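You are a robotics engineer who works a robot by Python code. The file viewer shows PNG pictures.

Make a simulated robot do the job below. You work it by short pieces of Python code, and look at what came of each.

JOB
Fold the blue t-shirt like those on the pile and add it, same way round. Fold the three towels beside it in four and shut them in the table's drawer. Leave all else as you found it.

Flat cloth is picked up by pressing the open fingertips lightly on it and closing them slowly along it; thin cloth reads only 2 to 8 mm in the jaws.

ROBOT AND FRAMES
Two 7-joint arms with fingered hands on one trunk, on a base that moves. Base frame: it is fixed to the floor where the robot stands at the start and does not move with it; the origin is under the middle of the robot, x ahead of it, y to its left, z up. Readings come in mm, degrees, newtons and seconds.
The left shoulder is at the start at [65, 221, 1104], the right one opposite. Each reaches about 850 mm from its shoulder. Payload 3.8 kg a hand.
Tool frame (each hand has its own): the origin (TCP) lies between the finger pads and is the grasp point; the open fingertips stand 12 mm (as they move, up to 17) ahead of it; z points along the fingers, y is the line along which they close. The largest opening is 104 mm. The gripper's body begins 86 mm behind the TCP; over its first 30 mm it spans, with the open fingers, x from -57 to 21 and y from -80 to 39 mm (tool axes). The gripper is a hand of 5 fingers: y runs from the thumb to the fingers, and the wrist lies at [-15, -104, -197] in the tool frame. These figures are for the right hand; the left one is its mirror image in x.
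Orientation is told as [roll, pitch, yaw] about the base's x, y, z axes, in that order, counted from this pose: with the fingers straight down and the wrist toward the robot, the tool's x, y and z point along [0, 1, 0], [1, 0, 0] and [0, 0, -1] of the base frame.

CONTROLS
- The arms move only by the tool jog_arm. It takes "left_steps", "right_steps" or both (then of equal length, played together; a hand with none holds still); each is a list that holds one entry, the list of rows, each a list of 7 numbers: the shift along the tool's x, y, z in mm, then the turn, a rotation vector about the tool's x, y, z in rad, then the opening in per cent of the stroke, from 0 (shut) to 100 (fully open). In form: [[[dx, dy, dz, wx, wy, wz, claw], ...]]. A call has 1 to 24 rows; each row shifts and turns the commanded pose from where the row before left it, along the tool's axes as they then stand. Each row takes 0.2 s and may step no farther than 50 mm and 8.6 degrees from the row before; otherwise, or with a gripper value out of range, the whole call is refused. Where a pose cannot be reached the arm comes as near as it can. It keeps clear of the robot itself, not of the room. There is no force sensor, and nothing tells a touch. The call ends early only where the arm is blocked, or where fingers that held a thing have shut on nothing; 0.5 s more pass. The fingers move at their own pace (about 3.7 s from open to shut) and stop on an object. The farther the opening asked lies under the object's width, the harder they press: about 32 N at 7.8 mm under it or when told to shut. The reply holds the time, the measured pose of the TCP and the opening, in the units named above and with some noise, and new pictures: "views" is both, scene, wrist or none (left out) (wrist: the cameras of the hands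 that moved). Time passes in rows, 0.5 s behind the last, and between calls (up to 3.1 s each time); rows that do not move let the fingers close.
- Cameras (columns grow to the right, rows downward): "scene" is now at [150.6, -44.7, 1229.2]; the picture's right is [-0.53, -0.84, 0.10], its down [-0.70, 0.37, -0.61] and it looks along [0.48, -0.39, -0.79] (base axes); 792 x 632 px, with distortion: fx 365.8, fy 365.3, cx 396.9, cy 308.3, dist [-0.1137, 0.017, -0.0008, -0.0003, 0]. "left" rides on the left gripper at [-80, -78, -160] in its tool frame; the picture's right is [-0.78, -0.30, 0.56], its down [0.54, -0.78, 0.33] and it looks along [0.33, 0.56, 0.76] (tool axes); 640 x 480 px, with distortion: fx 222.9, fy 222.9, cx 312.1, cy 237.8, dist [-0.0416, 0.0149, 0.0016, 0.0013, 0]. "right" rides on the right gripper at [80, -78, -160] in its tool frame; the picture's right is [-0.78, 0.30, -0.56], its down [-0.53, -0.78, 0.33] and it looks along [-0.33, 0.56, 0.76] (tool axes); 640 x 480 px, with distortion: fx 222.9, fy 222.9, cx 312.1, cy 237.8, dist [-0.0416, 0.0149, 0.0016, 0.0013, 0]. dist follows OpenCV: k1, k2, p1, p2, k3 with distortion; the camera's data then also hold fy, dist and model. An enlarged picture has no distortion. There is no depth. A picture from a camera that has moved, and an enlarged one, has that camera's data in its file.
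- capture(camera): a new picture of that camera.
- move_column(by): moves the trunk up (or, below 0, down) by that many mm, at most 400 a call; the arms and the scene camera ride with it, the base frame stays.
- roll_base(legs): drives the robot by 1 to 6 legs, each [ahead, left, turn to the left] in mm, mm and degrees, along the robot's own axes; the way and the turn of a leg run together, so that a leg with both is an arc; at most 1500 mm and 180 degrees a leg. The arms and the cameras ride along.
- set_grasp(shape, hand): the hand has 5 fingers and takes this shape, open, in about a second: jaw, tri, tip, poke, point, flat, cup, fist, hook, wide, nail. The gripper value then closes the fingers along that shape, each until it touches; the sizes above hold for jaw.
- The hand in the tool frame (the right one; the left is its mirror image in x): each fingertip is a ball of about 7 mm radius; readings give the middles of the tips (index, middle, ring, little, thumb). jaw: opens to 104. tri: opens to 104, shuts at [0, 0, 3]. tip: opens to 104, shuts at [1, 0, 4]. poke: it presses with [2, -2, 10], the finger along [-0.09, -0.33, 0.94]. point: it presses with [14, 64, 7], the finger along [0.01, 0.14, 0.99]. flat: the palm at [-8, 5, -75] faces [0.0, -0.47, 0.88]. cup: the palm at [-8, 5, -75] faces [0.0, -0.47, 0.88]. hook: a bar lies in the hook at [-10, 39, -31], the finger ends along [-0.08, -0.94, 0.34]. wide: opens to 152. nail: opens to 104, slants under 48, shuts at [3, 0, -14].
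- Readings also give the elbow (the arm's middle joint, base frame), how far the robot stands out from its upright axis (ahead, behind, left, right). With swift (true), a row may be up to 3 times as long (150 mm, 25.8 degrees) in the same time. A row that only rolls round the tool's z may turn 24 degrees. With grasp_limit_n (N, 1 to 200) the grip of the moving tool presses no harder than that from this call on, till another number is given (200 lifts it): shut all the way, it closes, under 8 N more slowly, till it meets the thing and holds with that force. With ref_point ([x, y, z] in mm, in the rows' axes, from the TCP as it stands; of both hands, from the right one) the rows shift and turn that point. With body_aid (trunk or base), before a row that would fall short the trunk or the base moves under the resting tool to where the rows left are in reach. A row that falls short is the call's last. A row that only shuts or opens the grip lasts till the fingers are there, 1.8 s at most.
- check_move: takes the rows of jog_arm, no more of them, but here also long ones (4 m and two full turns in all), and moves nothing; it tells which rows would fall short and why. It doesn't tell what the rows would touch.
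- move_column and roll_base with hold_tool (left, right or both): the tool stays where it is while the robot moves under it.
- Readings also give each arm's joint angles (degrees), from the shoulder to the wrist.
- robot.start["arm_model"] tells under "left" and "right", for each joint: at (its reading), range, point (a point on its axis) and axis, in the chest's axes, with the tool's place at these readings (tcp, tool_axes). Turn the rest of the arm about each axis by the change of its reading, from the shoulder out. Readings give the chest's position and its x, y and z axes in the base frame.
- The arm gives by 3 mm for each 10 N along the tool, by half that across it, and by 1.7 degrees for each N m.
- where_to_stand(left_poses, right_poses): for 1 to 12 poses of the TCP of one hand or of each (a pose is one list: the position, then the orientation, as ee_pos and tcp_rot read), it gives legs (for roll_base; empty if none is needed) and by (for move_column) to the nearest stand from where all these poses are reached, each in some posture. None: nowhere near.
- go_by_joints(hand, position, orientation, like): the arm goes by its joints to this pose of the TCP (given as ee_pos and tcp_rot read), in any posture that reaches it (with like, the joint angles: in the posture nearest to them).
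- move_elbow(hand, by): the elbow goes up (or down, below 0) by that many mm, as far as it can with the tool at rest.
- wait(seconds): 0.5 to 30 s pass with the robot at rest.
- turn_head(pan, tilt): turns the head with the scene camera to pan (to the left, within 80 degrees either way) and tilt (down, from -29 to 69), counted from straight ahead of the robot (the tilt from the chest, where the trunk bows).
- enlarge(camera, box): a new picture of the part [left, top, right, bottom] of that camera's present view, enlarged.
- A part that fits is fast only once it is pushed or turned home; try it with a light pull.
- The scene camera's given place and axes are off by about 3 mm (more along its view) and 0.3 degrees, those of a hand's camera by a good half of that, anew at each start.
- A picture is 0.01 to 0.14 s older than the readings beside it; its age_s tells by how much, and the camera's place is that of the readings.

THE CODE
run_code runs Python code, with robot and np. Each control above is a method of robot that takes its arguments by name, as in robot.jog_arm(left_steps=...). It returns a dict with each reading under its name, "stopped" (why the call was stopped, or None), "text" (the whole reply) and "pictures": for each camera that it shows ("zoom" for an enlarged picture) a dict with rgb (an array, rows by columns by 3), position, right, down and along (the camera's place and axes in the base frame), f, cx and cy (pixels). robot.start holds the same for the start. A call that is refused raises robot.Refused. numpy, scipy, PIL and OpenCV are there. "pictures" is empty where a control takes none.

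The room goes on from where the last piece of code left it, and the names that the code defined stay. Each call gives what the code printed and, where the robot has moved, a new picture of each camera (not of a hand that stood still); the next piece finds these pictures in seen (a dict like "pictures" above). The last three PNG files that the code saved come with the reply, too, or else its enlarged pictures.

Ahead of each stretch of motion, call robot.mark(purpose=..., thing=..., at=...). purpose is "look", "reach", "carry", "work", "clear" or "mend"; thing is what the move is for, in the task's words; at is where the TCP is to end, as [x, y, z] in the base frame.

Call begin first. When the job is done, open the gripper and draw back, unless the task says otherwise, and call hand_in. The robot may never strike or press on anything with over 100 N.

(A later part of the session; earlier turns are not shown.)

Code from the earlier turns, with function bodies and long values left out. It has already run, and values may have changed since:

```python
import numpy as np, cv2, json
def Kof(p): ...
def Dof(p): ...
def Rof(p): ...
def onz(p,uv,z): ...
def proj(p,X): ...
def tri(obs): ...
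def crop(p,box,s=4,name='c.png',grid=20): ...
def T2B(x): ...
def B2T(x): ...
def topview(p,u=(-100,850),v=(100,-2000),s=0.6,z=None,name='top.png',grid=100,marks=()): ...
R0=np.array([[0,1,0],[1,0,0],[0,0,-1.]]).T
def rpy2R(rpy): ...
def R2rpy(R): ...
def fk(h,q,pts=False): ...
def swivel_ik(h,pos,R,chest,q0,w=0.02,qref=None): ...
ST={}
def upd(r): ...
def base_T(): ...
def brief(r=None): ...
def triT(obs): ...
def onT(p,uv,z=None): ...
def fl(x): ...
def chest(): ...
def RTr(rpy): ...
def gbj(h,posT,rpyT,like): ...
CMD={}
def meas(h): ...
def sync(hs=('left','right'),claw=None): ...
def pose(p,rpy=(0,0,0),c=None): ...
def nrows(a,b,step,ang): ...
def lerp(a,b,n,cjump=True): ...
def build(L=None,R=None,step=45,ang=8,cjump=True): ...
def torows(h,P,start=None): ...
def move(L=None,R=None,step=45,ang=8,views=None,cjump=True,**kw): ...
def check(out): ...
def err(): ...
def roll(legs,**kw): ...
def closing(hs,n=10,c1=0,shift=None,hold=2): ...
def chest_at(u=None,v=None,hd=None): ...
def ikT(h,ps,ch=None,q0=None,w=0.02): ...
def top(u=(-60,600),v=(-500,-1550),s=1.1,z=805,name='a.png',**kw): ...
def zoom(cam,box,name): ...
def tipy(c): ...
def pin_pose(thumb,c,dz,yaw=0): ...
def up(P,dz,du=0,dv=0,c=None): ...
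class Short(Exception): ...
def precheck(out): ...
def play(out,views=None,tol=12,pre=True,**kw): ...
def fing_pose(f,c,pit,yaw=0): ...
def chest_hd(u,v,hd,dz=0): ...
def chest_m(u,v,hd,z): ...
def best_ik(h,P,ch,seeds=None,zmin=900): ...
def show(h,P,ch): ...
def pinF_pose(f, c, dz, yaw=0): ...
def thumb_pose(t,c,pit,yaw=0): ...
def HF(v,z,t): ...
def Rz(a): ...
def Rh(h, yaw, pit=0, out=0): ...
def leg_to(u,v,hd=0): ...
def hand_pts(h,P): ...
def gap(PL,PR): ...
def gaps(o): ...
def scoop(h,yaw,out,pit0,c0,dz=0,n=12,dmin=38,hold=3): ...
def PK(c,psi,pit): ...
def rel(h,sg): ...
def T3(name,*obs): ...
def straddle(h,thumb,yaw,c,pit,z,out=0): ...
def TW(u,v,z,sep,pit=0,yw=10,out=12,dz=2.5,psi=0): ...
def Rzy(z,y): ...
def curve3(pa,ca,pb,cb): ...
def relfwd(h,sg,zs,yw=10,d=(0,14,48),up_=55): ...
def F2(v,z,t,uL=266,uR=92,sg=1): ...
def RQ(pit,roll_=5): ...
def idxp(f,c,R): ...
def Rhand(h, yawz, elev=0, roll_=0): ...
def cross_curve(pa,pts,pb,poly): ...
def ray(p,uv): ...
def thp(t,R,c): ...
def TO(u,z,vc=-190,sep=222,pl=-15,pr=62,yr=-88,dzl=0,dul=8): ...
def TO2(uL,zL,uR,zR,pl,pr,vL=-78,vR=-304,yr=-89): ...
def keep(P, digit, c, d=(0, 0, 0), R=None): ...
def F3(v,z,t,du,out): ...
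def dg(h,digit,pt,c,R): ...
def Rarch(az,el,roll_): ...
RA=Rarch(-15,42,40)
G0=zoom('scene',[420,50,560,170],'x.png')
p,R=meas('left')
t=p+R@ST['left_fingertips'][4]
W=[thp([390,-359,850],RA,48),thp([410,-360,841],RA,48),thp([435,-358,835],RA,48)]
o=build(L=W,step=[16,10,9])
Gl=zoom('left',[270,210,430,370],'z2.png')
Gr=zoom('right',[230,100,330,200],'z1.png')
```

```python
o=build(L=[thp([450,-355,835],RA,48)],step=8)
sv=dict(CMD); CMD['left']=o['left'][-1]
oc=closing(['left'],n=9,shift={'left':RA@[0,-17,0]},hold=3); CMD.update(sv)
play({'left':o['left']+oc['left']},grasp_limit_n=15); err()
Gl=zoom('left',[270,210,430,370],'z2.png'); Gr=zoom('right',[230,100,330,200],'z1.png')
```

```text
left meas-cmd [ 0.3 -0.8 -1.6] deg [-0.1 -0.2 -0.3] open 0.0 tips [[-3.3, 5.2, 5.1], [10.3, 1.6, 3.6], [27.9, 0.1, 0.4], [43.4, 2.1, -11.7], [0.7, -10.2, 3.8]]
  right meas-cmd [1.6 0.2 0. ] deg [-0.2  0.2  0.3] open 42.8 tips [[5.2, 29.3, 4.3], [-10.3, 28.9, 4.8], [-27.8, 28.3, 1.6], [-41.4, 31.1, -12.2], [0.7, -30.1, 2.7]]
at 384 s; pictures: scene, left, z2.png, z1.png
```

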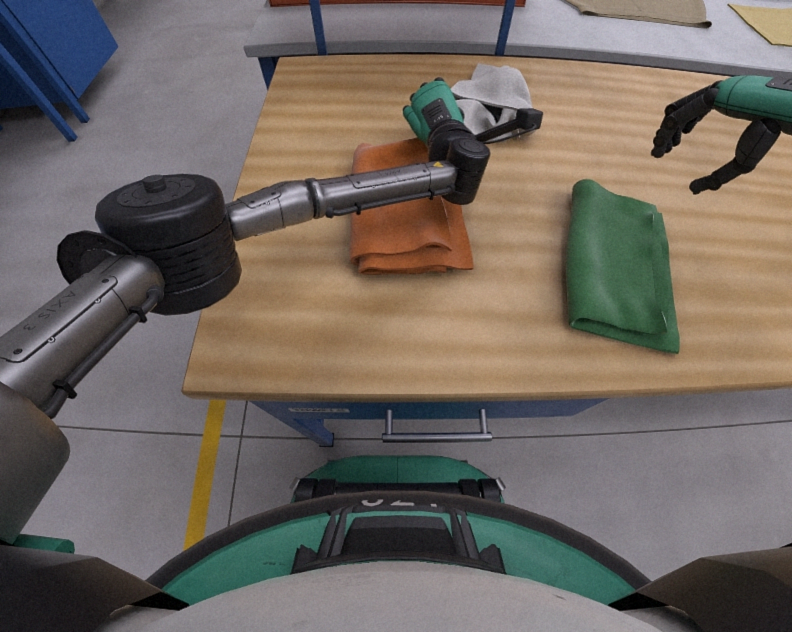

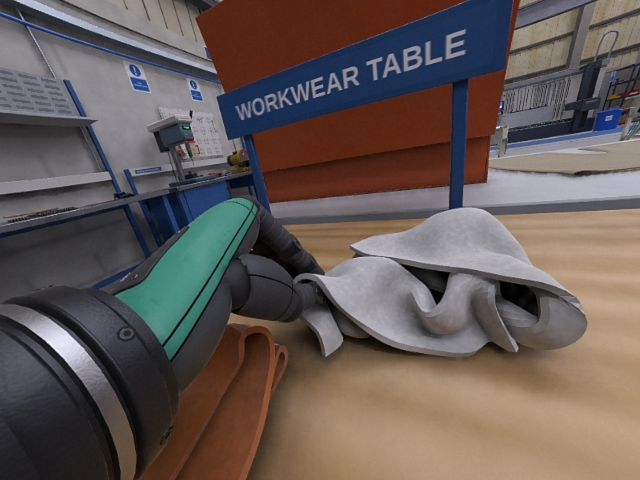

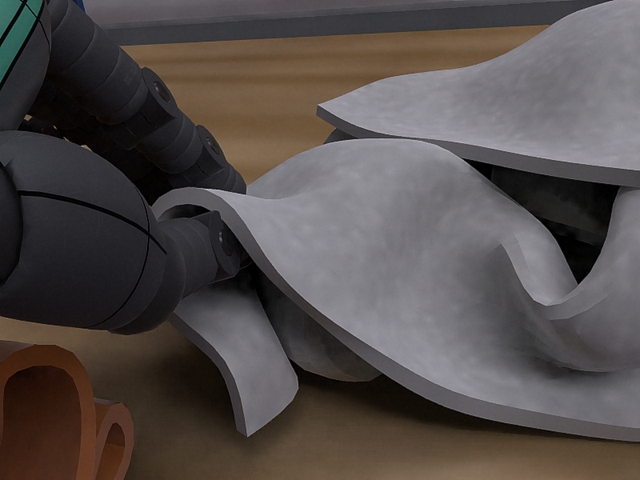

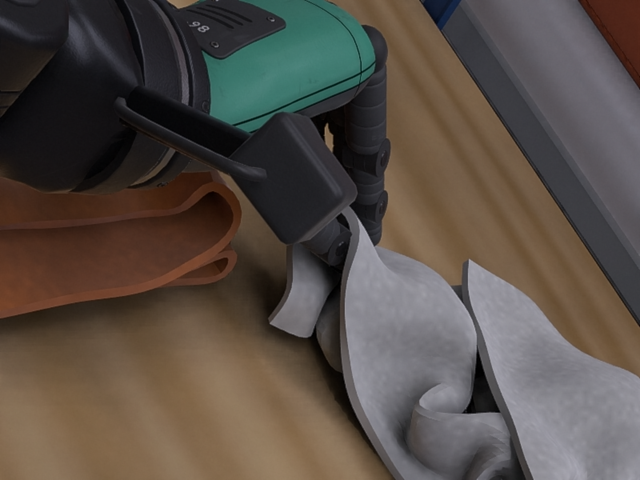

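```python
c=chest_m(-255,-256,0,1243)
WL=[pose([440,-385,1080],Rarch(-20,42,25),0),pose([400,-420,1250],Rarch(-28,38,10),0),pose([350,-430,1410],Rarch(-32,32,0),0)]
for P in WL: show('left',P,c)
robot.mark(purpose='carry',thing='grey towel',at=fl(T2B(WL[-1][0])))
r=upd(robot.move_column(by=125)); sync(); CMD['left']=(CMD['left'][0],CMD['left'][1],0); print(r['stopped']); brief()
o=build(L=WL,step=34); print(len(o['left']),min(gaps(o)),precheck(o)[1][:300])
```

```text
left [ 440. -385. 1080.] [-25. -42.  15.] margin 23 q [ 75.  -0. -81.  63. -12. -57. 105.] elb [  48.  -65. 1153.]
   left [ 400. -420. 1250.] [-13. -51. -12.] margin 30 q [ 90.   7. -79.  78.   6. -49.  83.] elb [  63.  -27. 1233.]
   left [ 350. -430. 1410.] [  0. -58. -32.] margin 33 q [105.  10. -73.  80.  23. -43.  66.] elb [  55.  -13. 1309.]
None
t 386.2 stopped None base(T) [-255.5 -256.3   -0.1] chest z 1245.2
  left T [ 458.5 -347.7  966.8] rpyT [-35.8 -34.6  36.7] open 0.0 q [ 54. -14. -52.  40. -48. -52. 116.] elb [  -4. -136. 1083.]
  right T [ 217.2 -590.6 1083.5] rpyT [ 0.  -9.8 35.2] open 42.8 q [ 54.  90. -48. 112. 104. -48. -19.] elb [-201. -774. 1244.]
15 97 every row is in reach
left fingertips at the last pose, as now bent (base frame): [[740.0, -585.0, 1414.0], [751.0, -575.0, 1411.0], [761.0, -563.0, 1412.0], [769.0, -547.0, 1420.0], [739.0, -576.0, 1401.0]]
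at 386 s; pictures: scene, right, left
```

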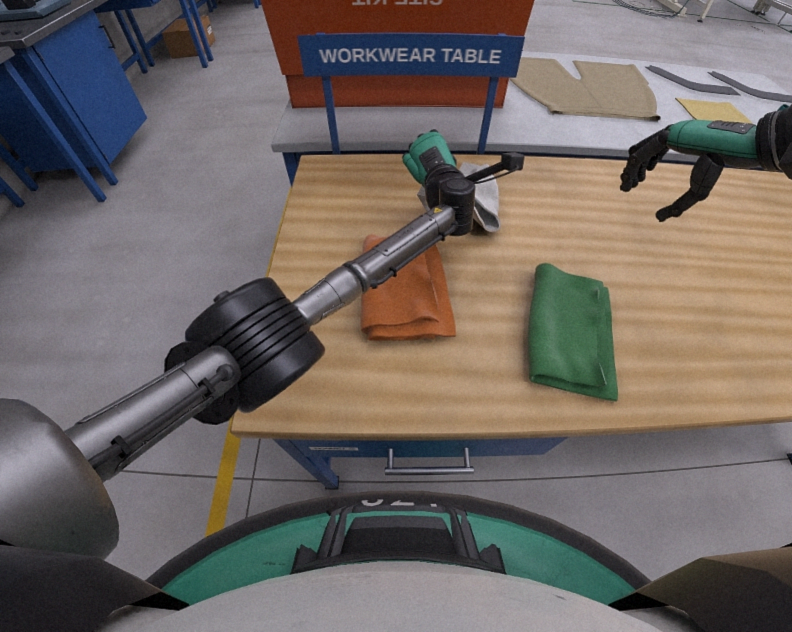

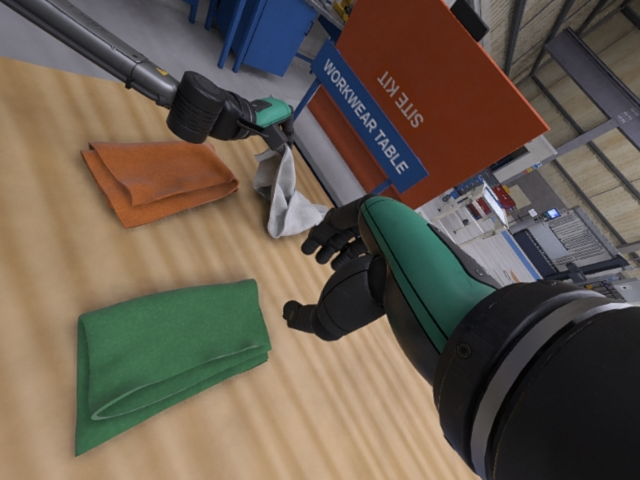

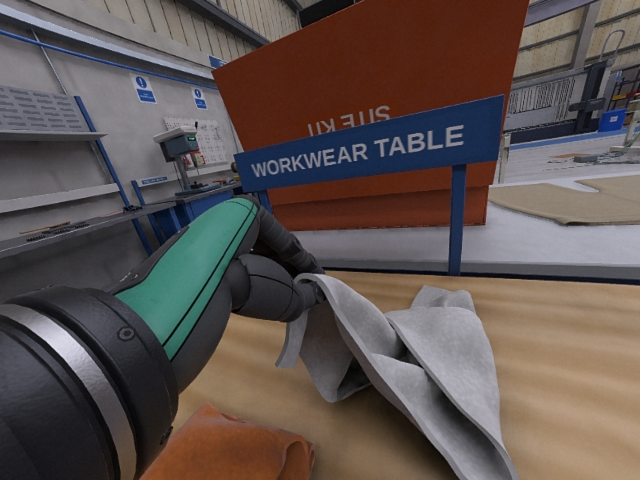

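```python
WL=[pose([445,-390,1080],Rarch(-22,42,25),0),pose([420,-430,1250],Rarch(-30,38,10),0),pose([375,-440,1410],Rarch(-32,32,0),0)]
o=build(L=WL,step=[34,34,30]); play(o); brief()
zs=zoom('scene',[380,0,640,280],'z3.png')
```

```text
t 390.4 stopped None base(T) [-255.5 -256.3   -0.1] chest z 1244.9
  left T [ 373.  -441.1 1412.4] rpyT [  0.3 -57.9 -32.5] open 0.0 q [100.   5. -67.  73.  23. -41.  57.] elb [  60.  -42. 1292.]
  right T [ 216.6 -590.1 1085.3] rpyT [ 0.  -9.9 35.2] open 42.8 q [ 54.  90. -48. 112. 104. -48. -18.] elb [-202. -774. 1245.]
at 390 s; pictures: scene, left, z3.png
```

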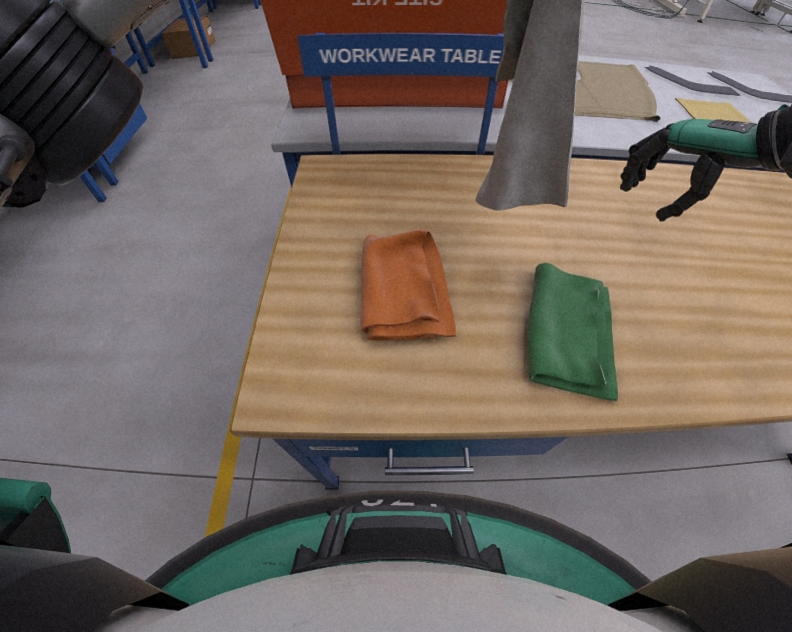

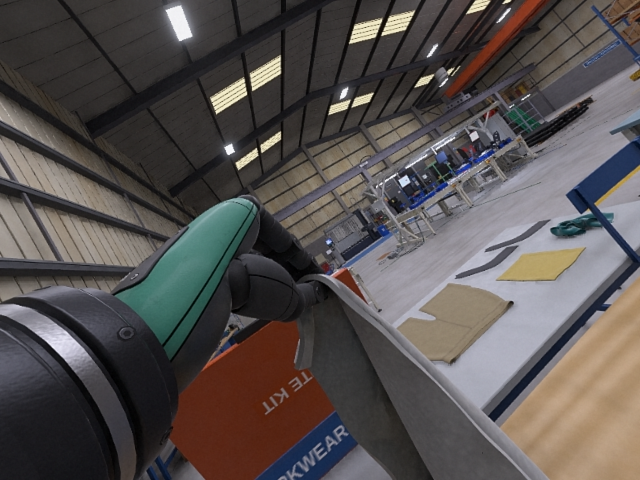

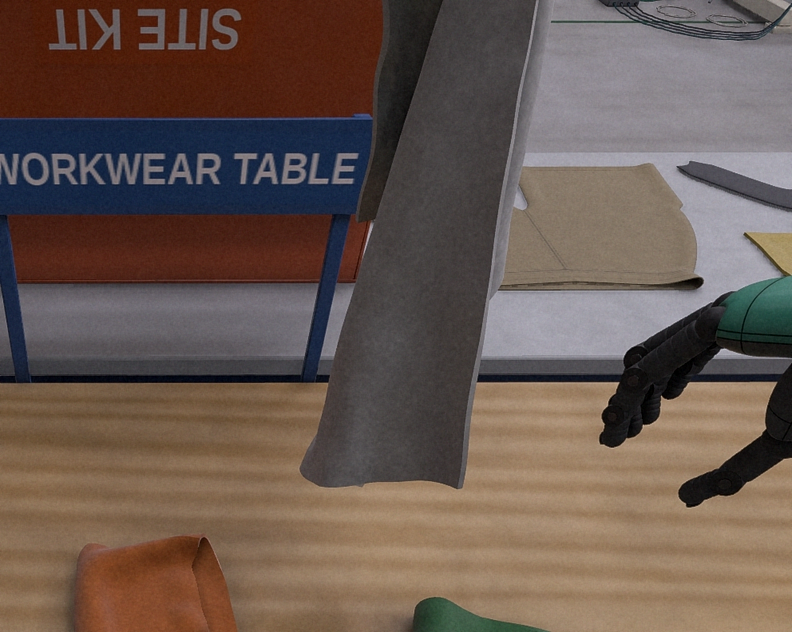

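```python
robot.mark(purpose='carry',thing='grey towel',at=fl(T2B([373,-1060,1410])))
r=roll([leg_to(-258,-880,0)]); CMD['left']=(CMD['left'][0],CMD['left'][1],0); print(r['stopped']); brief()
ch=chest_at(); bu,bv,bh=base_T()
WL=[pose([325,bv-95,1385],Rh('left',-5,-15),0),pose([300,bv-10,1365],Rh('left',45,35),0),pose([300,bv+50,1345],Rh('left',90,66),0)]
for P in WL: show('left',P,ch)
Rw=pose([200,bv-75,1085],Rhand('right',35,12),42); show('right',Rw,ch)
Rs=lerp(CMD['right'],Rw,3,False)
o=build(L=WL,R=[up(Rs[0],0,-10,-30),up(Rs[1],0,-10,-30),Rw],step=36,ang=8.4); print(len(o['left']),gaps(o),precheck(o)[1][:400])
```

```text
None
t 395.0 stopped None base(T) [-254.5 -878.4    0.3] chest z 1245.3
  left T [  374.  -1051.1  1411.9] rpyT [  0.2 -57.9 -31.8] open 0.0 q [100.   5. -67.  73.  23. -41.  57.] elb [  57. -656. 1292.]
  right T [  218.4 -1201.5  1085.4] rpyT [-0.1 -9.8 35.7] open 42.8 q [ 54.  90. -48. 112. 104. -48. -18.] elb [ -198. -1390.  1245.]
   left [ 325. -973. 1385.] [  0. -15.  -5.] margin 20 q [127.  -3. -85.  51.  75. -80.  50.] elb [   5. -699. 1409.]
   left [ 300. -888. 1365.] [ 0. 35. 45.] margin -173 q [ 126.  -12.  -85.   11.   97. -113.   71.] elb [   1. -742. 1398.]
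   left [ 300. -828. 1345.] [ 0. 66. 90.] margin 15 q [ 119.   22.  -85.   49.  125. -100.  128.] elb [  19. -570. 1368.]
   right [ 200. -953. 1085.] [ 78.   0. -55.] margin 5 q [ -7.  14. -31. 139. -41. -57. 123.] elb [ -253. -1155.   956.]
22 [224, 236, 248, 261, 273, 286, 300, 302, 303, 305, 306, 308, 309, 309, 308, 302, 296, 291, 285, 278, 272, 266] left hand would fall short: row 10, 11, 12, 13, 14, 15, 16, 17, 18, 19, 20, 21, 22 (row 10: joint 2 at its end (1 is at the shoulder); short by 8.0 mm and 6.0 degrees; another posture of the arm reaches the last pose; with body_aid the robot looks for a place from which the rows are in reach)
right hand would fall short: row 17 (row 17: joint 4 at its end (1 is at the shoulder); short by 8.0 mm an
at 396 s; pictures: scene, right, left
```

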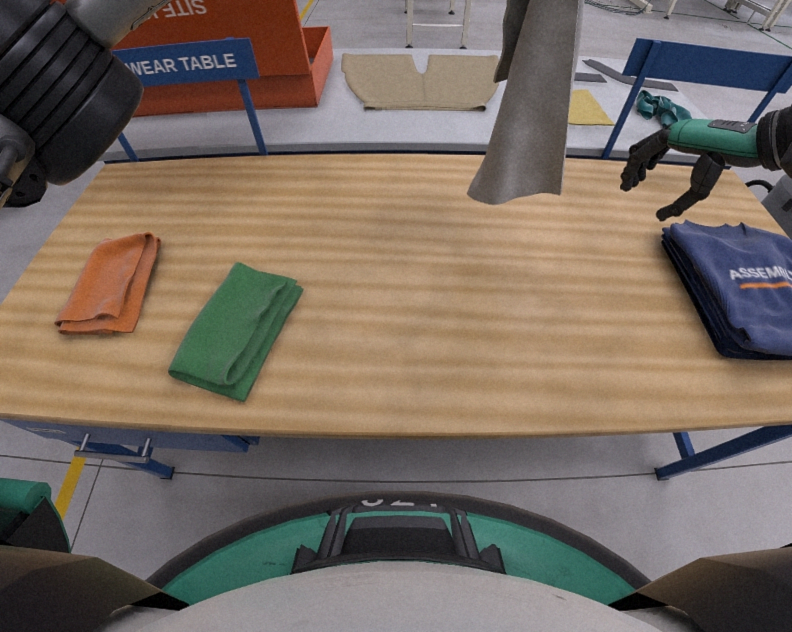

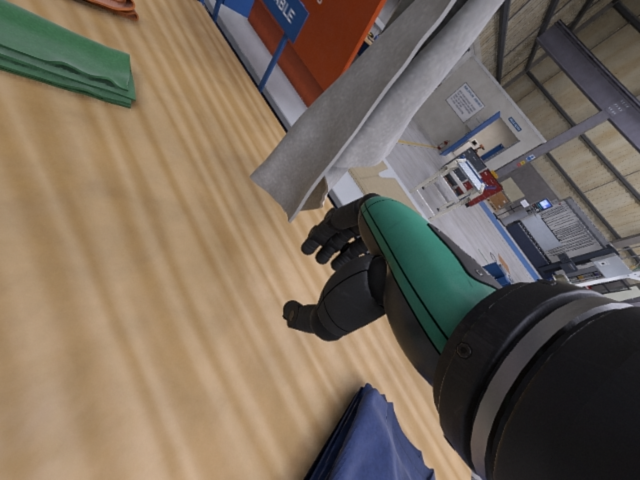

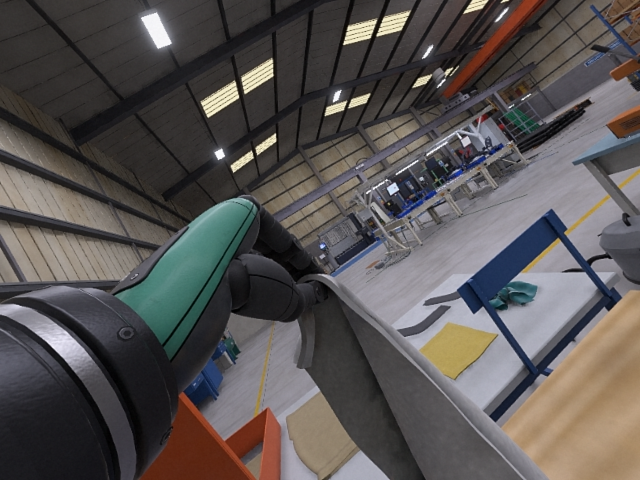

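```python
for az in (25,40,50):
    for p in ([300,bv+30,1335],[300,bv+90,1335]):
        show('left',pose(p,Rarch(az,25,0),0),ch)
for p in ([215,bv-90,1060],[230,bv-60,1060]):
    for az in (20,35): show('right',pose(p,Rhand('right',az,12),42),ch)
for az in (15,30,45): show('right',pose([290,bv+70,1060],Rhand('right',az,15),42),ch)
```

```text
left [ 300. -848. 1335.] [  0. -65.  25.] margin 21 q [ 62.  -2. -49. 103. -49. -93.  45.] elb [  28. -685. 1111.]
   left [ 300. -788. 1335.] [  0. -65.  25.] margin 25 q [ 58.   5. -43. 112. -46. -90.  41.] elb [  19. -647. 1092.]
   left [ 300. -848. 1335.] [ -0. -65.  40.] margin 12 q [  65.  -11.  -49.   89.  -64. -100.   45.] elb [  26. -733. 1127.]
   left [ 300. -788. 1335.] [ -0. -65.  40.] margin 18 q [ 60.  -4. -44.  99. -62. -97.  41.] elb [  23. -694. 1105.]
   left [ 300. -848. 1335.] [ -0. -65.  50.] margin 7 q [  69.  -16.  -49.   77.  -69. -106.   48.] elb [  27. -756. 1150.]
   left [ 300. -788. 1335.] [ -0. -65.  50.] margin 13 q [  62.  -10.  -43.   89.  -72. -100.   42.] elb [  22. -726. 1116.]
   right [ 215. -968. 1060.] [ 78.   0. -70.] margin 14 q [ -7.   4. -34. 130. -62. -62. 132.] elb [ -257. -1100.   951.]
   right [ 215. -968. 1060.] [ 78.   0. -55.] margin 9 q [-12.   8. -24. 135. -39. -47. 118.] elb [ -277. -1128.   955.]
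   right [ 230. -938. 1060.] [ 78.   0. -70.] margin 20 q [ -1.   2. -38. 124. -63. -66. 134.] elb [ -226. -1092.   950.]
   right [ 230. -938. 1060.] [ 78.   0. -55.] margin 14 q [ -4.   9. -30. 130. -43. -52. 124.] elb [ -241. -1131.   952.]
   right [ 290. -808. 1060.] [ 75.   0. -75.] margin 14 q [ 30.  -9. -55.  90. -58. -89. 148.] elb [  -85. -1028.   998.]
   right [ 290. -808. 1060.] [ 75.   0. -60.] margin 21 q [ 24.  -2. -50. 102. -51. -73. 139.] elb [ -109. -1066.   978.]
   right [ 290. -808. 1060.] [ 75.   0. -45.] margin 31 q [ 24.   8. -47. 109. -34. -60. 131.] elb [ -108. -1115.   977.]
at 396 s; pictures: none, as the robot has not moved
```

```python
zs=zoom('scene',[455,90,615,220],'z3.png'); zr=zoom('right',[235,60,425,240],'z1.png')
```

```text
at 399 s; pictures: z3.png, z1.png
```

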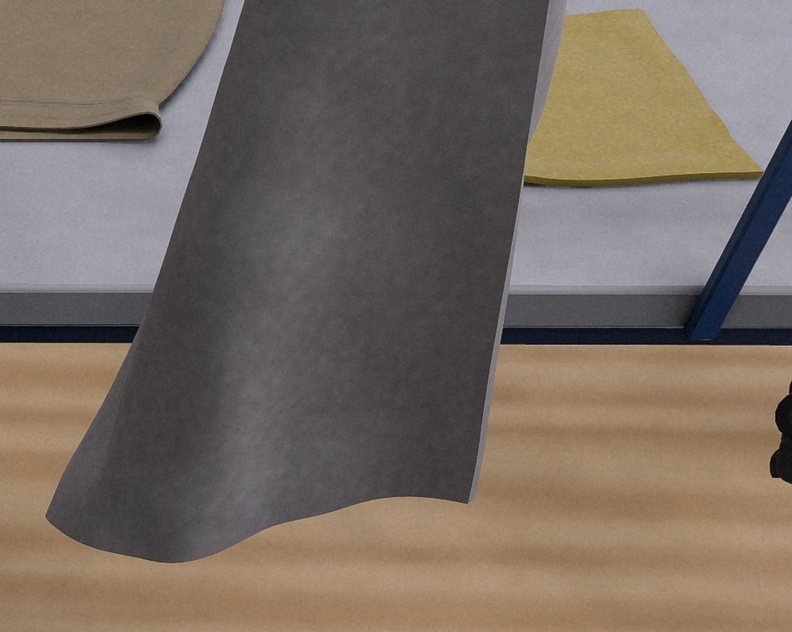

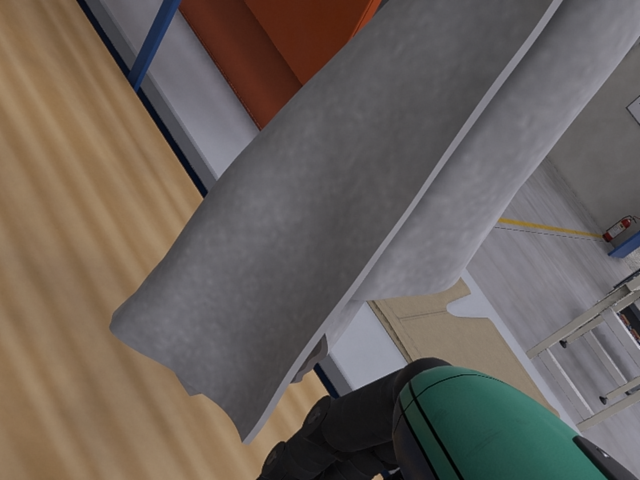

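```python
F=T3('F',(zs,(470,502)),(zr,(244,441)))
print('bottom'); curve3(zs,[(400,497),(330,510),(270,528),(175,562),(90,548)],zr,[(244,441),(230,415),(200,394),(190,394),(172,372),(140,352),(111,329)])
print('long'); curve3(zs,[(483,420),(497,330),(515,200)],zr,[(244,441),(270,410),(300,360),(330,315),(400,225),(480,110),(555,5)]);
```

```text
F [  327.7 -1132.8  1007. ] [4.8 4.8]
bottom
(400, 497) [195.3 394. ] [  309.3 -1099.7  1017. ] [0.1 0.1]
(330, 510) [193.8 394. ] [  335.1 -1087.5   991.4] [0.1 0.1]
(270, 528) [166.1 368.3] [  329.7 -1064.9   987.4] [0. 0.]
(175, 562) [135.8 348.7] [  337.1 -1034.7   965.1] [0. 0.]
(90, 548) [198.3 394. ] [  466.7 -1032.    868.9] [0.3 0.3]
long
(483, 420) [264.3 416.8] [  331.7 -1129.2  1032.4] [0.3 0.3]
(497, 330) [295.5 367.4] [  331.4 -1120.6  1067.3] [0.1 0.1]
(515, 200) [344. 297.] [  334.  -1110.6  1109.9] [0. 0.]
at 399 s; pictures: none, as the robot has not moved
```

```python
RR=Rhand('right',76,16); print(RR)
gF=pose([333,-1104,1026],RR,48); pF=pose([326,-1172,1042],RR,48)
show('right',gF,ch); show('right',pF,ch)
o=build(R=[pF],step=30,ang=8.4); print(len(o['right']),gaps(o),precheck(o)[1][:200])
robot.mark(purpose='reach',thing='grey towel',at=fl(T2B(gF[0])))
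play(o); brief()
zs=zoom('scene',[500,110,660,240],'z3.png'); zr=zoom('right',[160,140,400,340],'z1.png')
```

```text
[[ 0.1  1.   0.2]
 [ 0.3 -0.2  0.9]
 [ 1.   0.  -0.3]]
   right [  333. -1104.  1026.] [ 74.   0. -14.] margin 54 q [ 19.  43. -11.  90. 100. -36.  24.] elb [ -143. -1293.  1042.]
   right [  326. -1172.  1042.] [ 74.   0. -14.] margin 43 q [ 20.  55. -14.  85. 121. -37.  12.] elb [ -152. -1333.  1086.]
10 [215, 219, 225, 232, 242, 254, 268, 282, 297, 311] every row is in reach
right fingertips at the last pose, as now bent (base frame): [[452.0, -1264.0, 1046.0], [449.0, -1268.0, 1030.0], [445.0, -1274.0, 1015.0], [437.0, -1289.0, 1005.0], [404.0, -123
t 403.6 stopped None base(T) [-254.5 -878.6    0.3] chest z 1244.8
  left T [  374.3 -1052.7  1411.3] rpyT [  0.2 -57.9 -31.9] open 0.0 q [100.   5. -67.  73.  23. -41.  57.] elb [  57. -656. 1292.]
  right T [  326.4 -1172.8  1041.6] rpyT [ 74.1   0.  -14.2] open 48.6 q [ 30.  66. -36.  85. 147. -28.  -3.] elb [ -147. -1359.  1136.]
at 404 s; pictures: scene, right, z3.png, z1.png
```

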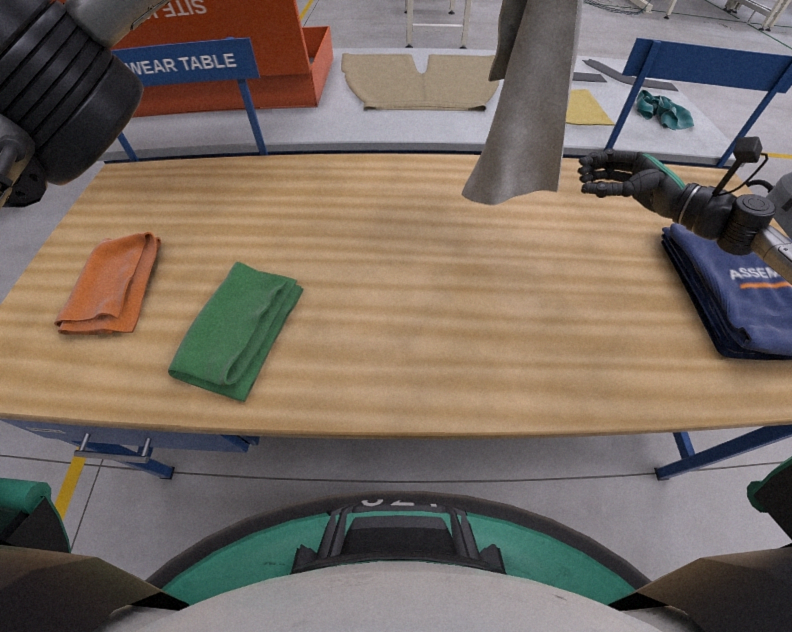

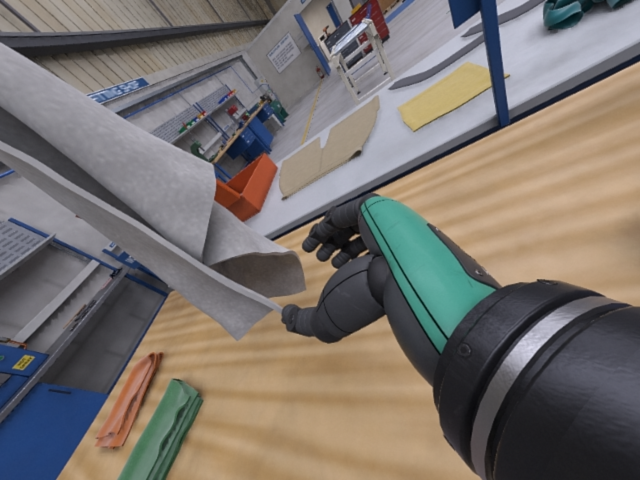

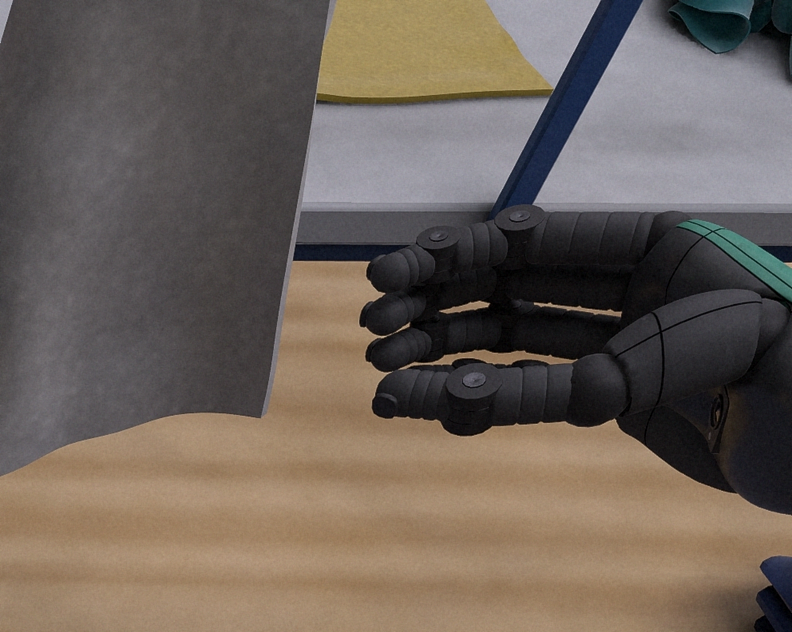

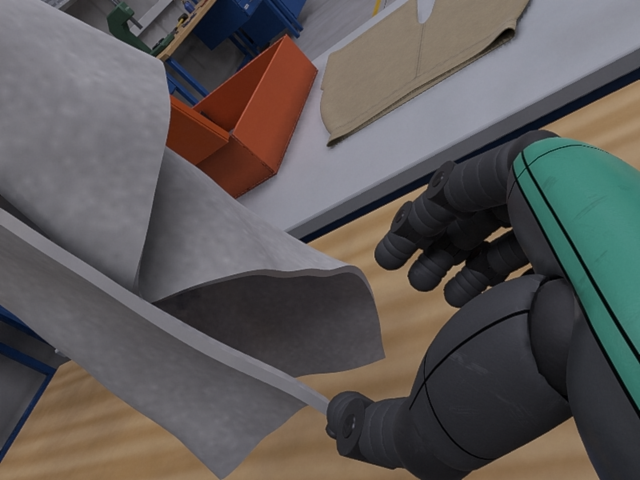

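```python
F=T3('F',(zs,(263,416)),(zr,(335,410)))
curve3(zs,[(273,370),(283,310),(296,230)],zr,[(335,410),(300,390),(240,360),(170,325),(100,280),(0,215)])
p,R=meas('right'); print(R.T@(F-p), [proj(zs,T2B(p+R@t)).round() for t in ST['right_fingertips']])
```

```text
F [  315.4 -1127.   1014.5] [3. 3.]
(273, 370) [315.2 398.7] [  317.  -1126.1  1028.8] [0.2 0.2]
(283, 310) [266. 373.] [  317.9 -1121.   1052.1] [0.1 0.1]
(296, 230) [198.9 339.5] [  318.7 -1114.5  1080.7] [0.2 0.2]
[-14.7 -21.8  47.5] [array([[400., 259.]]), array([[394., 302.]]), array([[393., 342.]]), array([[425., 369.]]), array([[410., 381.]])]
at 404 s; pictures: none, as the robot has not moved
```

```python
P=CMD['right']
g1=(P[0]+RR@[9,-22,36],RR,48); g2=(P[0]+RR@[13,-24,72],RR,48)
o=build(R=[g1,g2],step=[22,16]); sv=dict(CMD); CMD['right']=g2
oc=closing(['right'],n=8,shift={'right':RR@[0,-3,0]},hold=3); CMD.update(sv)
play({'right':o['right']+oc['right']},grasp_limit_n=15); err()
zs=zoom('scene',[480,120,640,240],'z3.png'); zr=zoom('right',[200,180,400,360],'z1.png')
```

```text
left meas-cmd [ 0.  -1.6 -0.6] deg [ 0. -0. -0.] open 0.0 tips [[-1.8, 5.1, 4.0], [11.0, 1.6, 3.7], [27.9, 0.1, 0.4], [43.4, 2.1, -11.7], [1.6, -10.3, 3.3]]
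  right meas-cmd [-0.4 -0.4  0.1] deg [ 0.1 -0.  -0.2] open 0.0 tips [[2.7, 5.1, 5.3], [-11.4, 6.0, 4.4], [-28.4, -0.2, 0.8], [-43.3, 2.7, -11.7], [-1.8, -9.5, 4.6]]
at 411 s; pictures: scene, right, z3.png, z1.png
```

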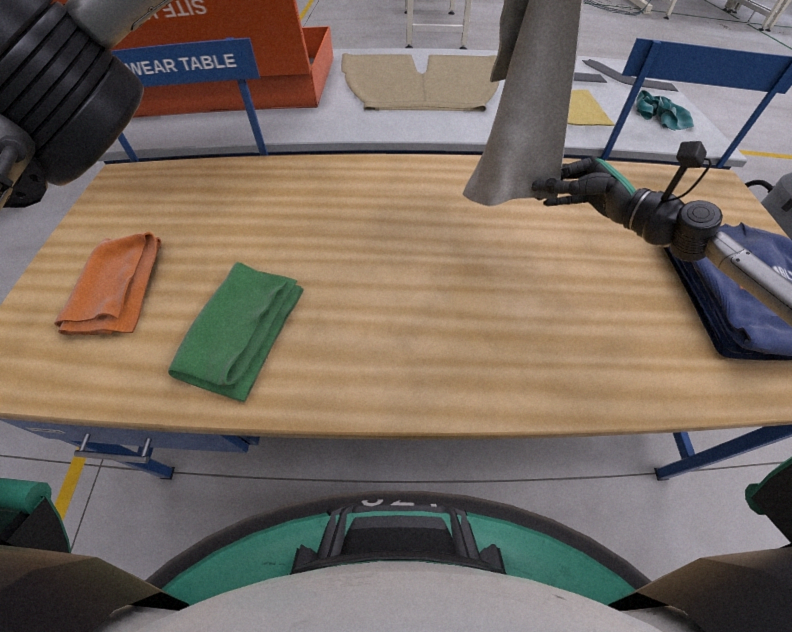

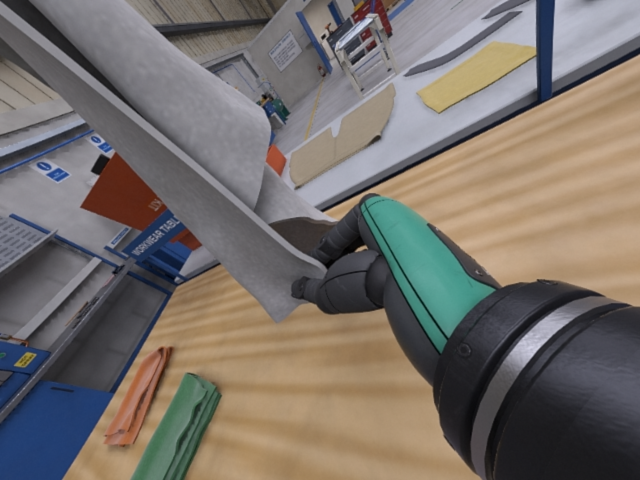

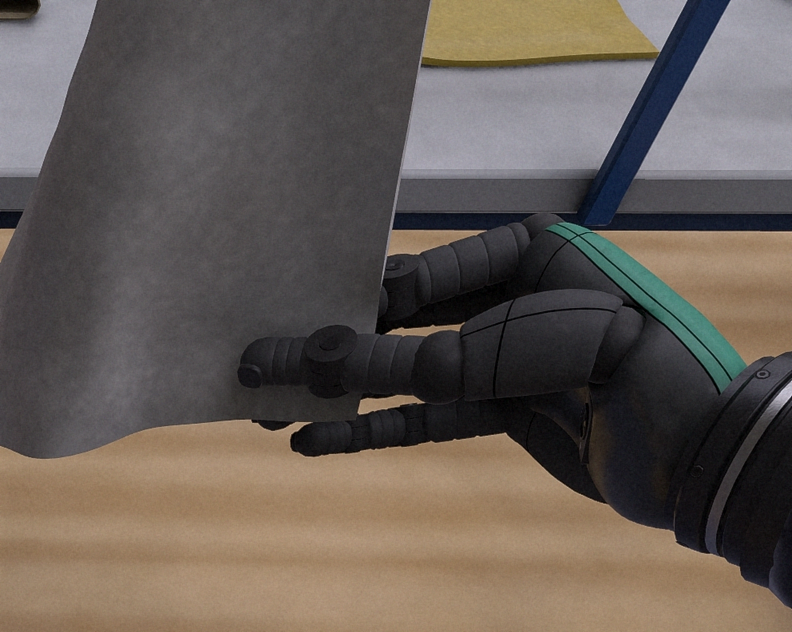

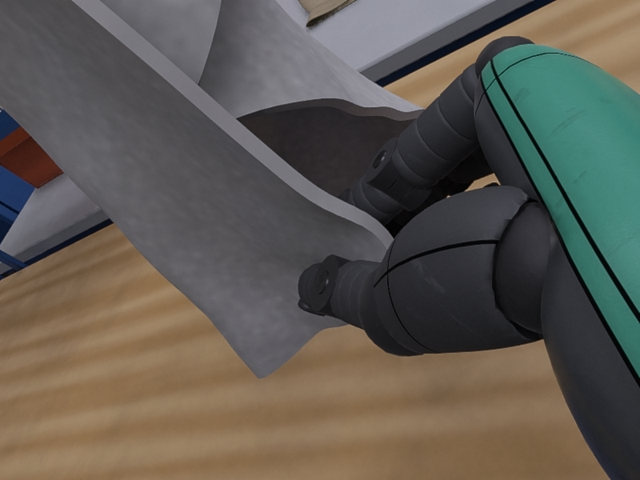

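```python
bu,bv,bh=base_T()
Rf=pose([300,bv-52,1335],Rh('right',-92,68),0); Rs=lerp(CMD['right'],Rf,4,False)
WR=[pose([295,-1075,1075],Rs[1][1],0),pose([280,-1015,1180],Rf[1],0),pose([290,-965,1280],Rf[1],0)]
WL=[pose([445,-960,1290],Rarch(-28,38,0),0),pose([470,-860,1110],Rarch(-25,50,0),0),pose([440,-830,1015],Rarch(-25,60,0),0)]
ch=chest_at()
for a,b in zip(WL,WR): show('left',a,ch); show('right',b,ch)
o=build(L=WL,R=WR,step=36,ang=8.4); print(len(o['left']),gaps(o),[round(np.linalg.norm(a[0]-b[0])) for a,b in zip(o['left'],o['right'])]); print(precheck(o)[1][:300])
```

```text
left [ 445. -960. 1290.] [  0. -52. -28.] margin 38 q [ 88.  15. -67.  74.  22. -33.  52.] elb [  56. -604. 1227.]
   right [  295. -1075.  1075.] [ 61.  41. -29.] margin 41 q [ 45.  63. -37. 103.  86. -57.  96.] elb [ -112. -1350.  1148.]
   left [ 470. -860. 1110.] [ -0. -40. -25.] margin 49 q [ 76.  26. -71.  73.  27. -26.  46.] elb [  32. -553. 1171.]
   right [  280. -1015.  1180.] [  0.  68. -92.] margin 24 q [ 90.  49. -68.  83. 110. -91. 129.] elb [  -17. -1301.  1243.]
   left [ 440. -830. 1015.] [ -0. -30. -25.] margin 52 q [ 66.  29. -67.  76.  34. -30.  34.] elb [  11. -539. 1131.]
   right [ 290. -965. 1280.] [  0.  68. -92.] margin 19 q [105.  37. -73.  70. 116. -96. 134.] elb [   13. -1252.  1304.]
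16 [242, 222, 208, 198, 192, 191, 186, 166, 139, 118, 107, 106, 105, 115, 135, 160] [362, 342, 324, 308, 295, 286, 260, 240, 229, 228, 237, 255, 263, 279, 303, 333]
every row is in reach
left fingertips at the last pose, as now bent (base frame): [[668.0, -988.0, 1014.0], [676.0, -978.0, 1013.0], [686.0, -964.0, 1015.0], [694.0, -950.0, 1027.0], [661.0, -977.0, 1007.0]]
right fingertips at the last pose, as now bent (base frame): [[478.0, -1046.0, 1274.0], [465
at 411 s; pictures: scene
```

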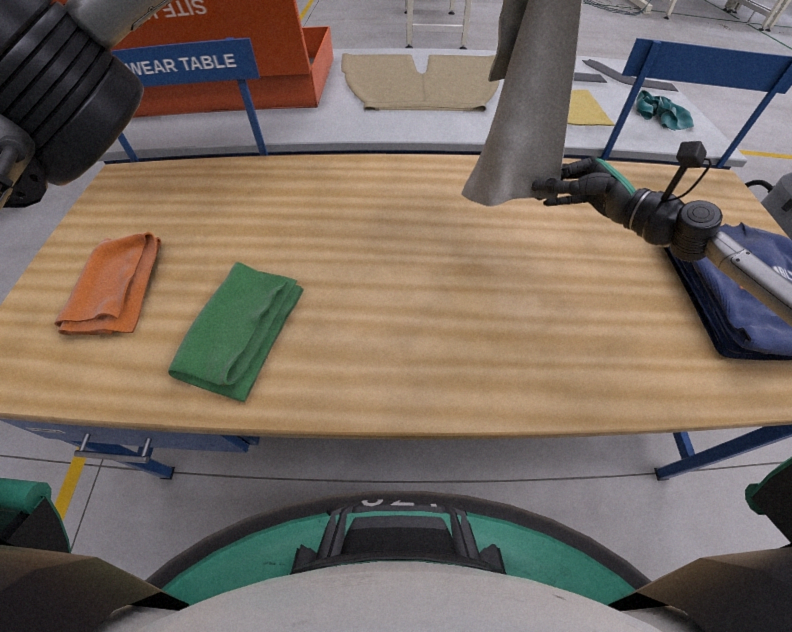

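```python
robot.mark(purpose='work',thing='grey towel',at=fl(T2B(WR[-1][0])))
play(o); brief()
```

```text
t 415.1 stopped None base(T) [-254.5 -878.5    0.3] chest z 1244.7
  left T [ 440.8 -830.9 1015.3] rpyT [ -0.1 -30.1 -24.9] open 0.0 q [ 76.  31. -83.  76.  32. -26.  49.] elb [  22. -530. 1169.]
  right T [ 290.2 -965.4 1279.9] rpyT [  0.2  68.2 -91.8] open 0.0 q [103.  37. -69.  70. 114. -97. 135.] elb [   15. -1251.  1298.]
at 415 s; pictures: scene, right, left
```

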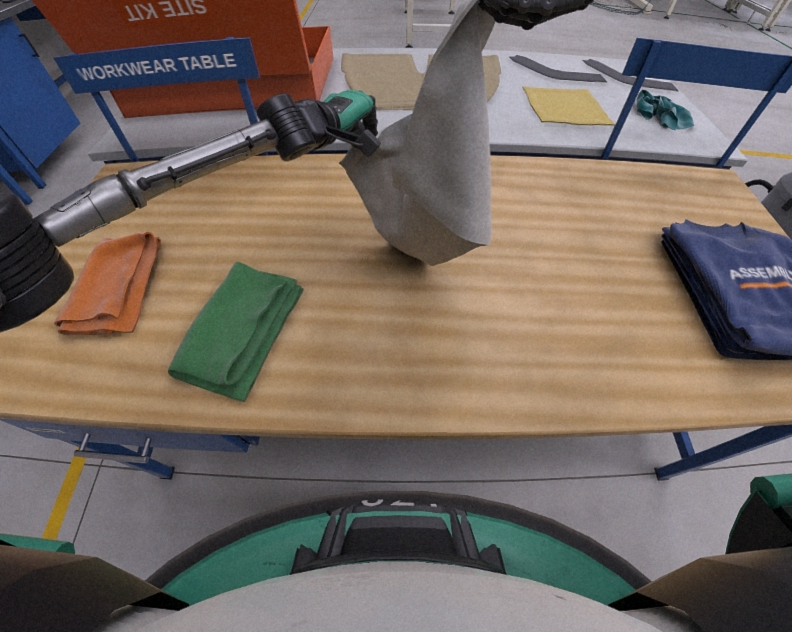

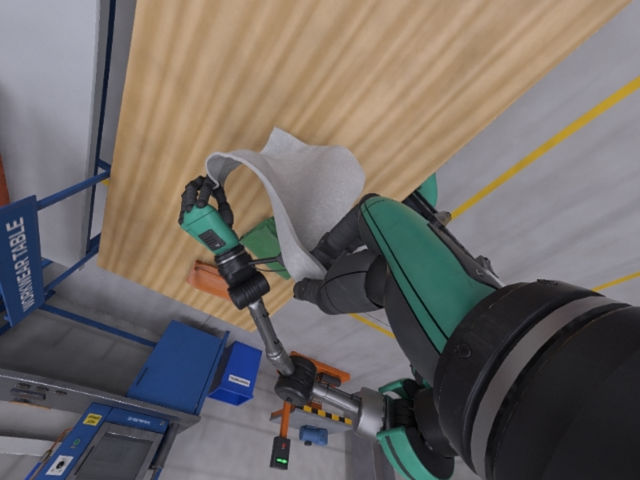

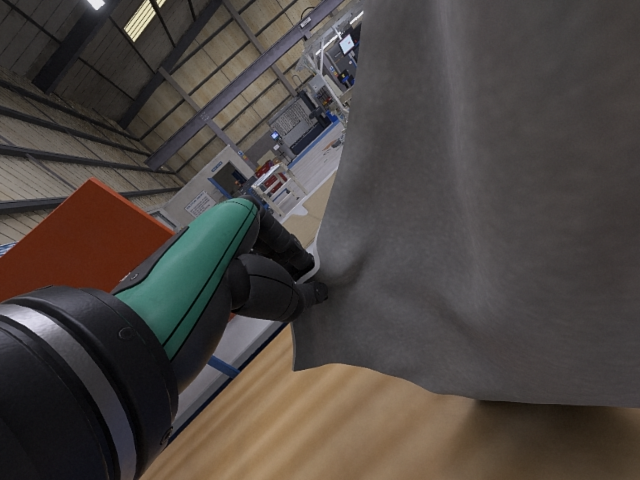

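```python
P=CMD['left']
Lw=pose([215,bv+95,1075],Rhand('left',-35,12),42)
L1=(P[0]+[-8,6,4],P[1],30); L2=(P[0]+[-45,45,25],lerp(P,Lw,4,False)[0][1],42)
R0=CMD['right']; Rf=pose([300,bv-52,1335],Rh('right',-95,70),0)
o=build(L=[L1,L2,Lw],R=[R0,lerp(R0,Rf,3,False)[0],Rf],step=[3,22,32],ang=8.4,cjump=False); print(len(o['left']),gaps(o)); print(precheck(o)[1][:200])
robot.mark(purpose='reach',thing='grey towel',at=fl(T2B(Lw[0])))
play(o); brief()
zs=zoom('scene',[320,0,580,310],'z3.png')
```

```text
Traceback (most recent call last):
  File "code180", line 4, in <module>
    R0=CMD['right']; Rf=pose([300,bv-52,1335],Rh('right',-95,70),0)
                                              ~~^^^^^^^^^^^^^^^^
  File "code60", line 6, in Rh
    return Rz(yaw)@rpy2R([0,pit,0])@Rot.from_euler('y',s*out,degrees=True).as_matrix()
                   ~~~~~^^^^^^^^^^^
  File "code6", line 5, in rpy2R
    def rpy2R(rpy): return Rot.from_euler('xyz',rpy,degrees=True).as_matrix()@R0
                           ~~~~~~~~~~~~~~~~~~~~~~~~~~~~~~~~~~~~~~~~~~~~~~~~~~^~~
ValueError: setting an array element with a sequence. The requested array has an inhomogeneous shape after 1 dimensions. The detected shape was (3,) + inhomogeneous part.
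at 415 s; pictures: none, as the robot has not moved
```

```python
R0=np.array([[0,1,0],[1,0,0],[0,0,-1.]])
print(np.abs(Rh('right',-92,68)-CMD['right'][1]).max())
Pr=CMD['right']; Rf=pose([300,bv-52,1335],Rh('right',-95,70),0)
o=build(L=[L1,L2,Lw],R=[Pr,lerp(Pr,Rf,3,False)[0],Rf],step=[3,22,32],ang=8.4,cjump=False); print(len(o['left']),gaps(o)); print(precheck(o)[1][:200])
robot.mark(purpose='reach',thing='grey towel',at=fl(T2B(Lw[0])))
play(o); brief()
zs=zoom('scene',[320,0,580,310],'z3.png')
```

```text
2.7755575615628914e-16
16 [161, 161, 162, 163, 169, 176, 185, 189, 195, 203, 213, 224, 235, 247, 260, 271]
every row is in reach
left fingertips at the last pose, as now bent (base frame): [[483.0, -852.0, 1076.0], [479.0, -851.0, 1064.0], [474.0, -846.0, 1048.0], [468.0, -832.0, 1035.0], [470.0, -859.0, 1
t 422.1 stopped None base(T) [-254.5 -878.6    0.3] chest z 1244.9
  left T [ 214.9 -784.6 1075.7] rpyT [-78.2   0.1  55.1] open 42.8 q [  6.  33. -38. 137. -36. -66. 141.] elb [-195. -514.  990.]
  right T [ 299.8 -931.7 1335. ] rpyT [ -0.2  70.2 -95.2] open 0.0 q [109.  29. -68.  61. 114. -99. 139.] elb [   27. -1215.  1326.]
at 422 s; pictures: scene, right, left, z3.png
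```

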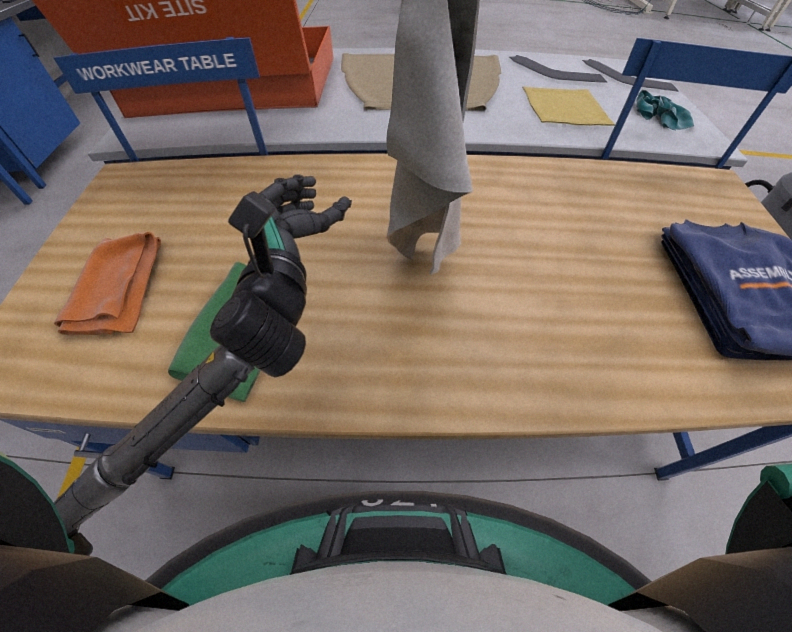

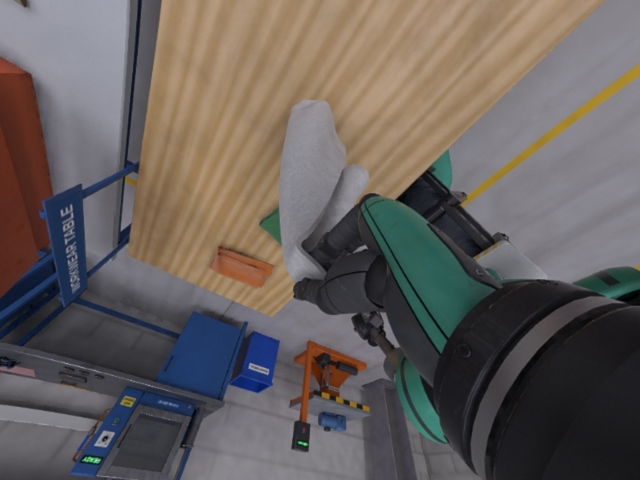

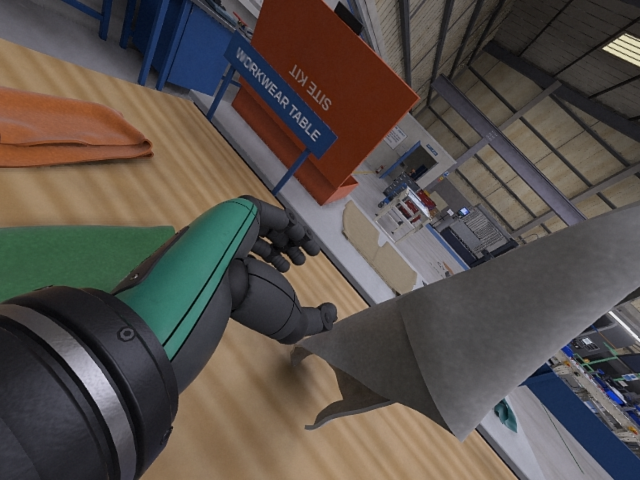

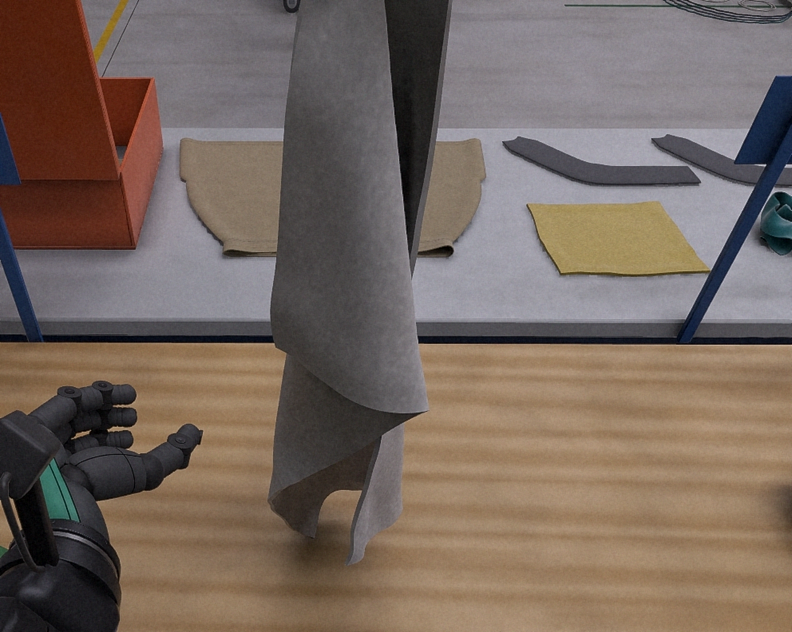

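```python
zl=zoom('left',[280,190,620,460],'z2.png'); zs=zoom('scene',[365,100,495,285],'z3.png'); zr=zoom('right',[250,85,400,310],'z1.png')
```

```text
at 426 s; pictures: z2.png, z3.png, z1.png
```

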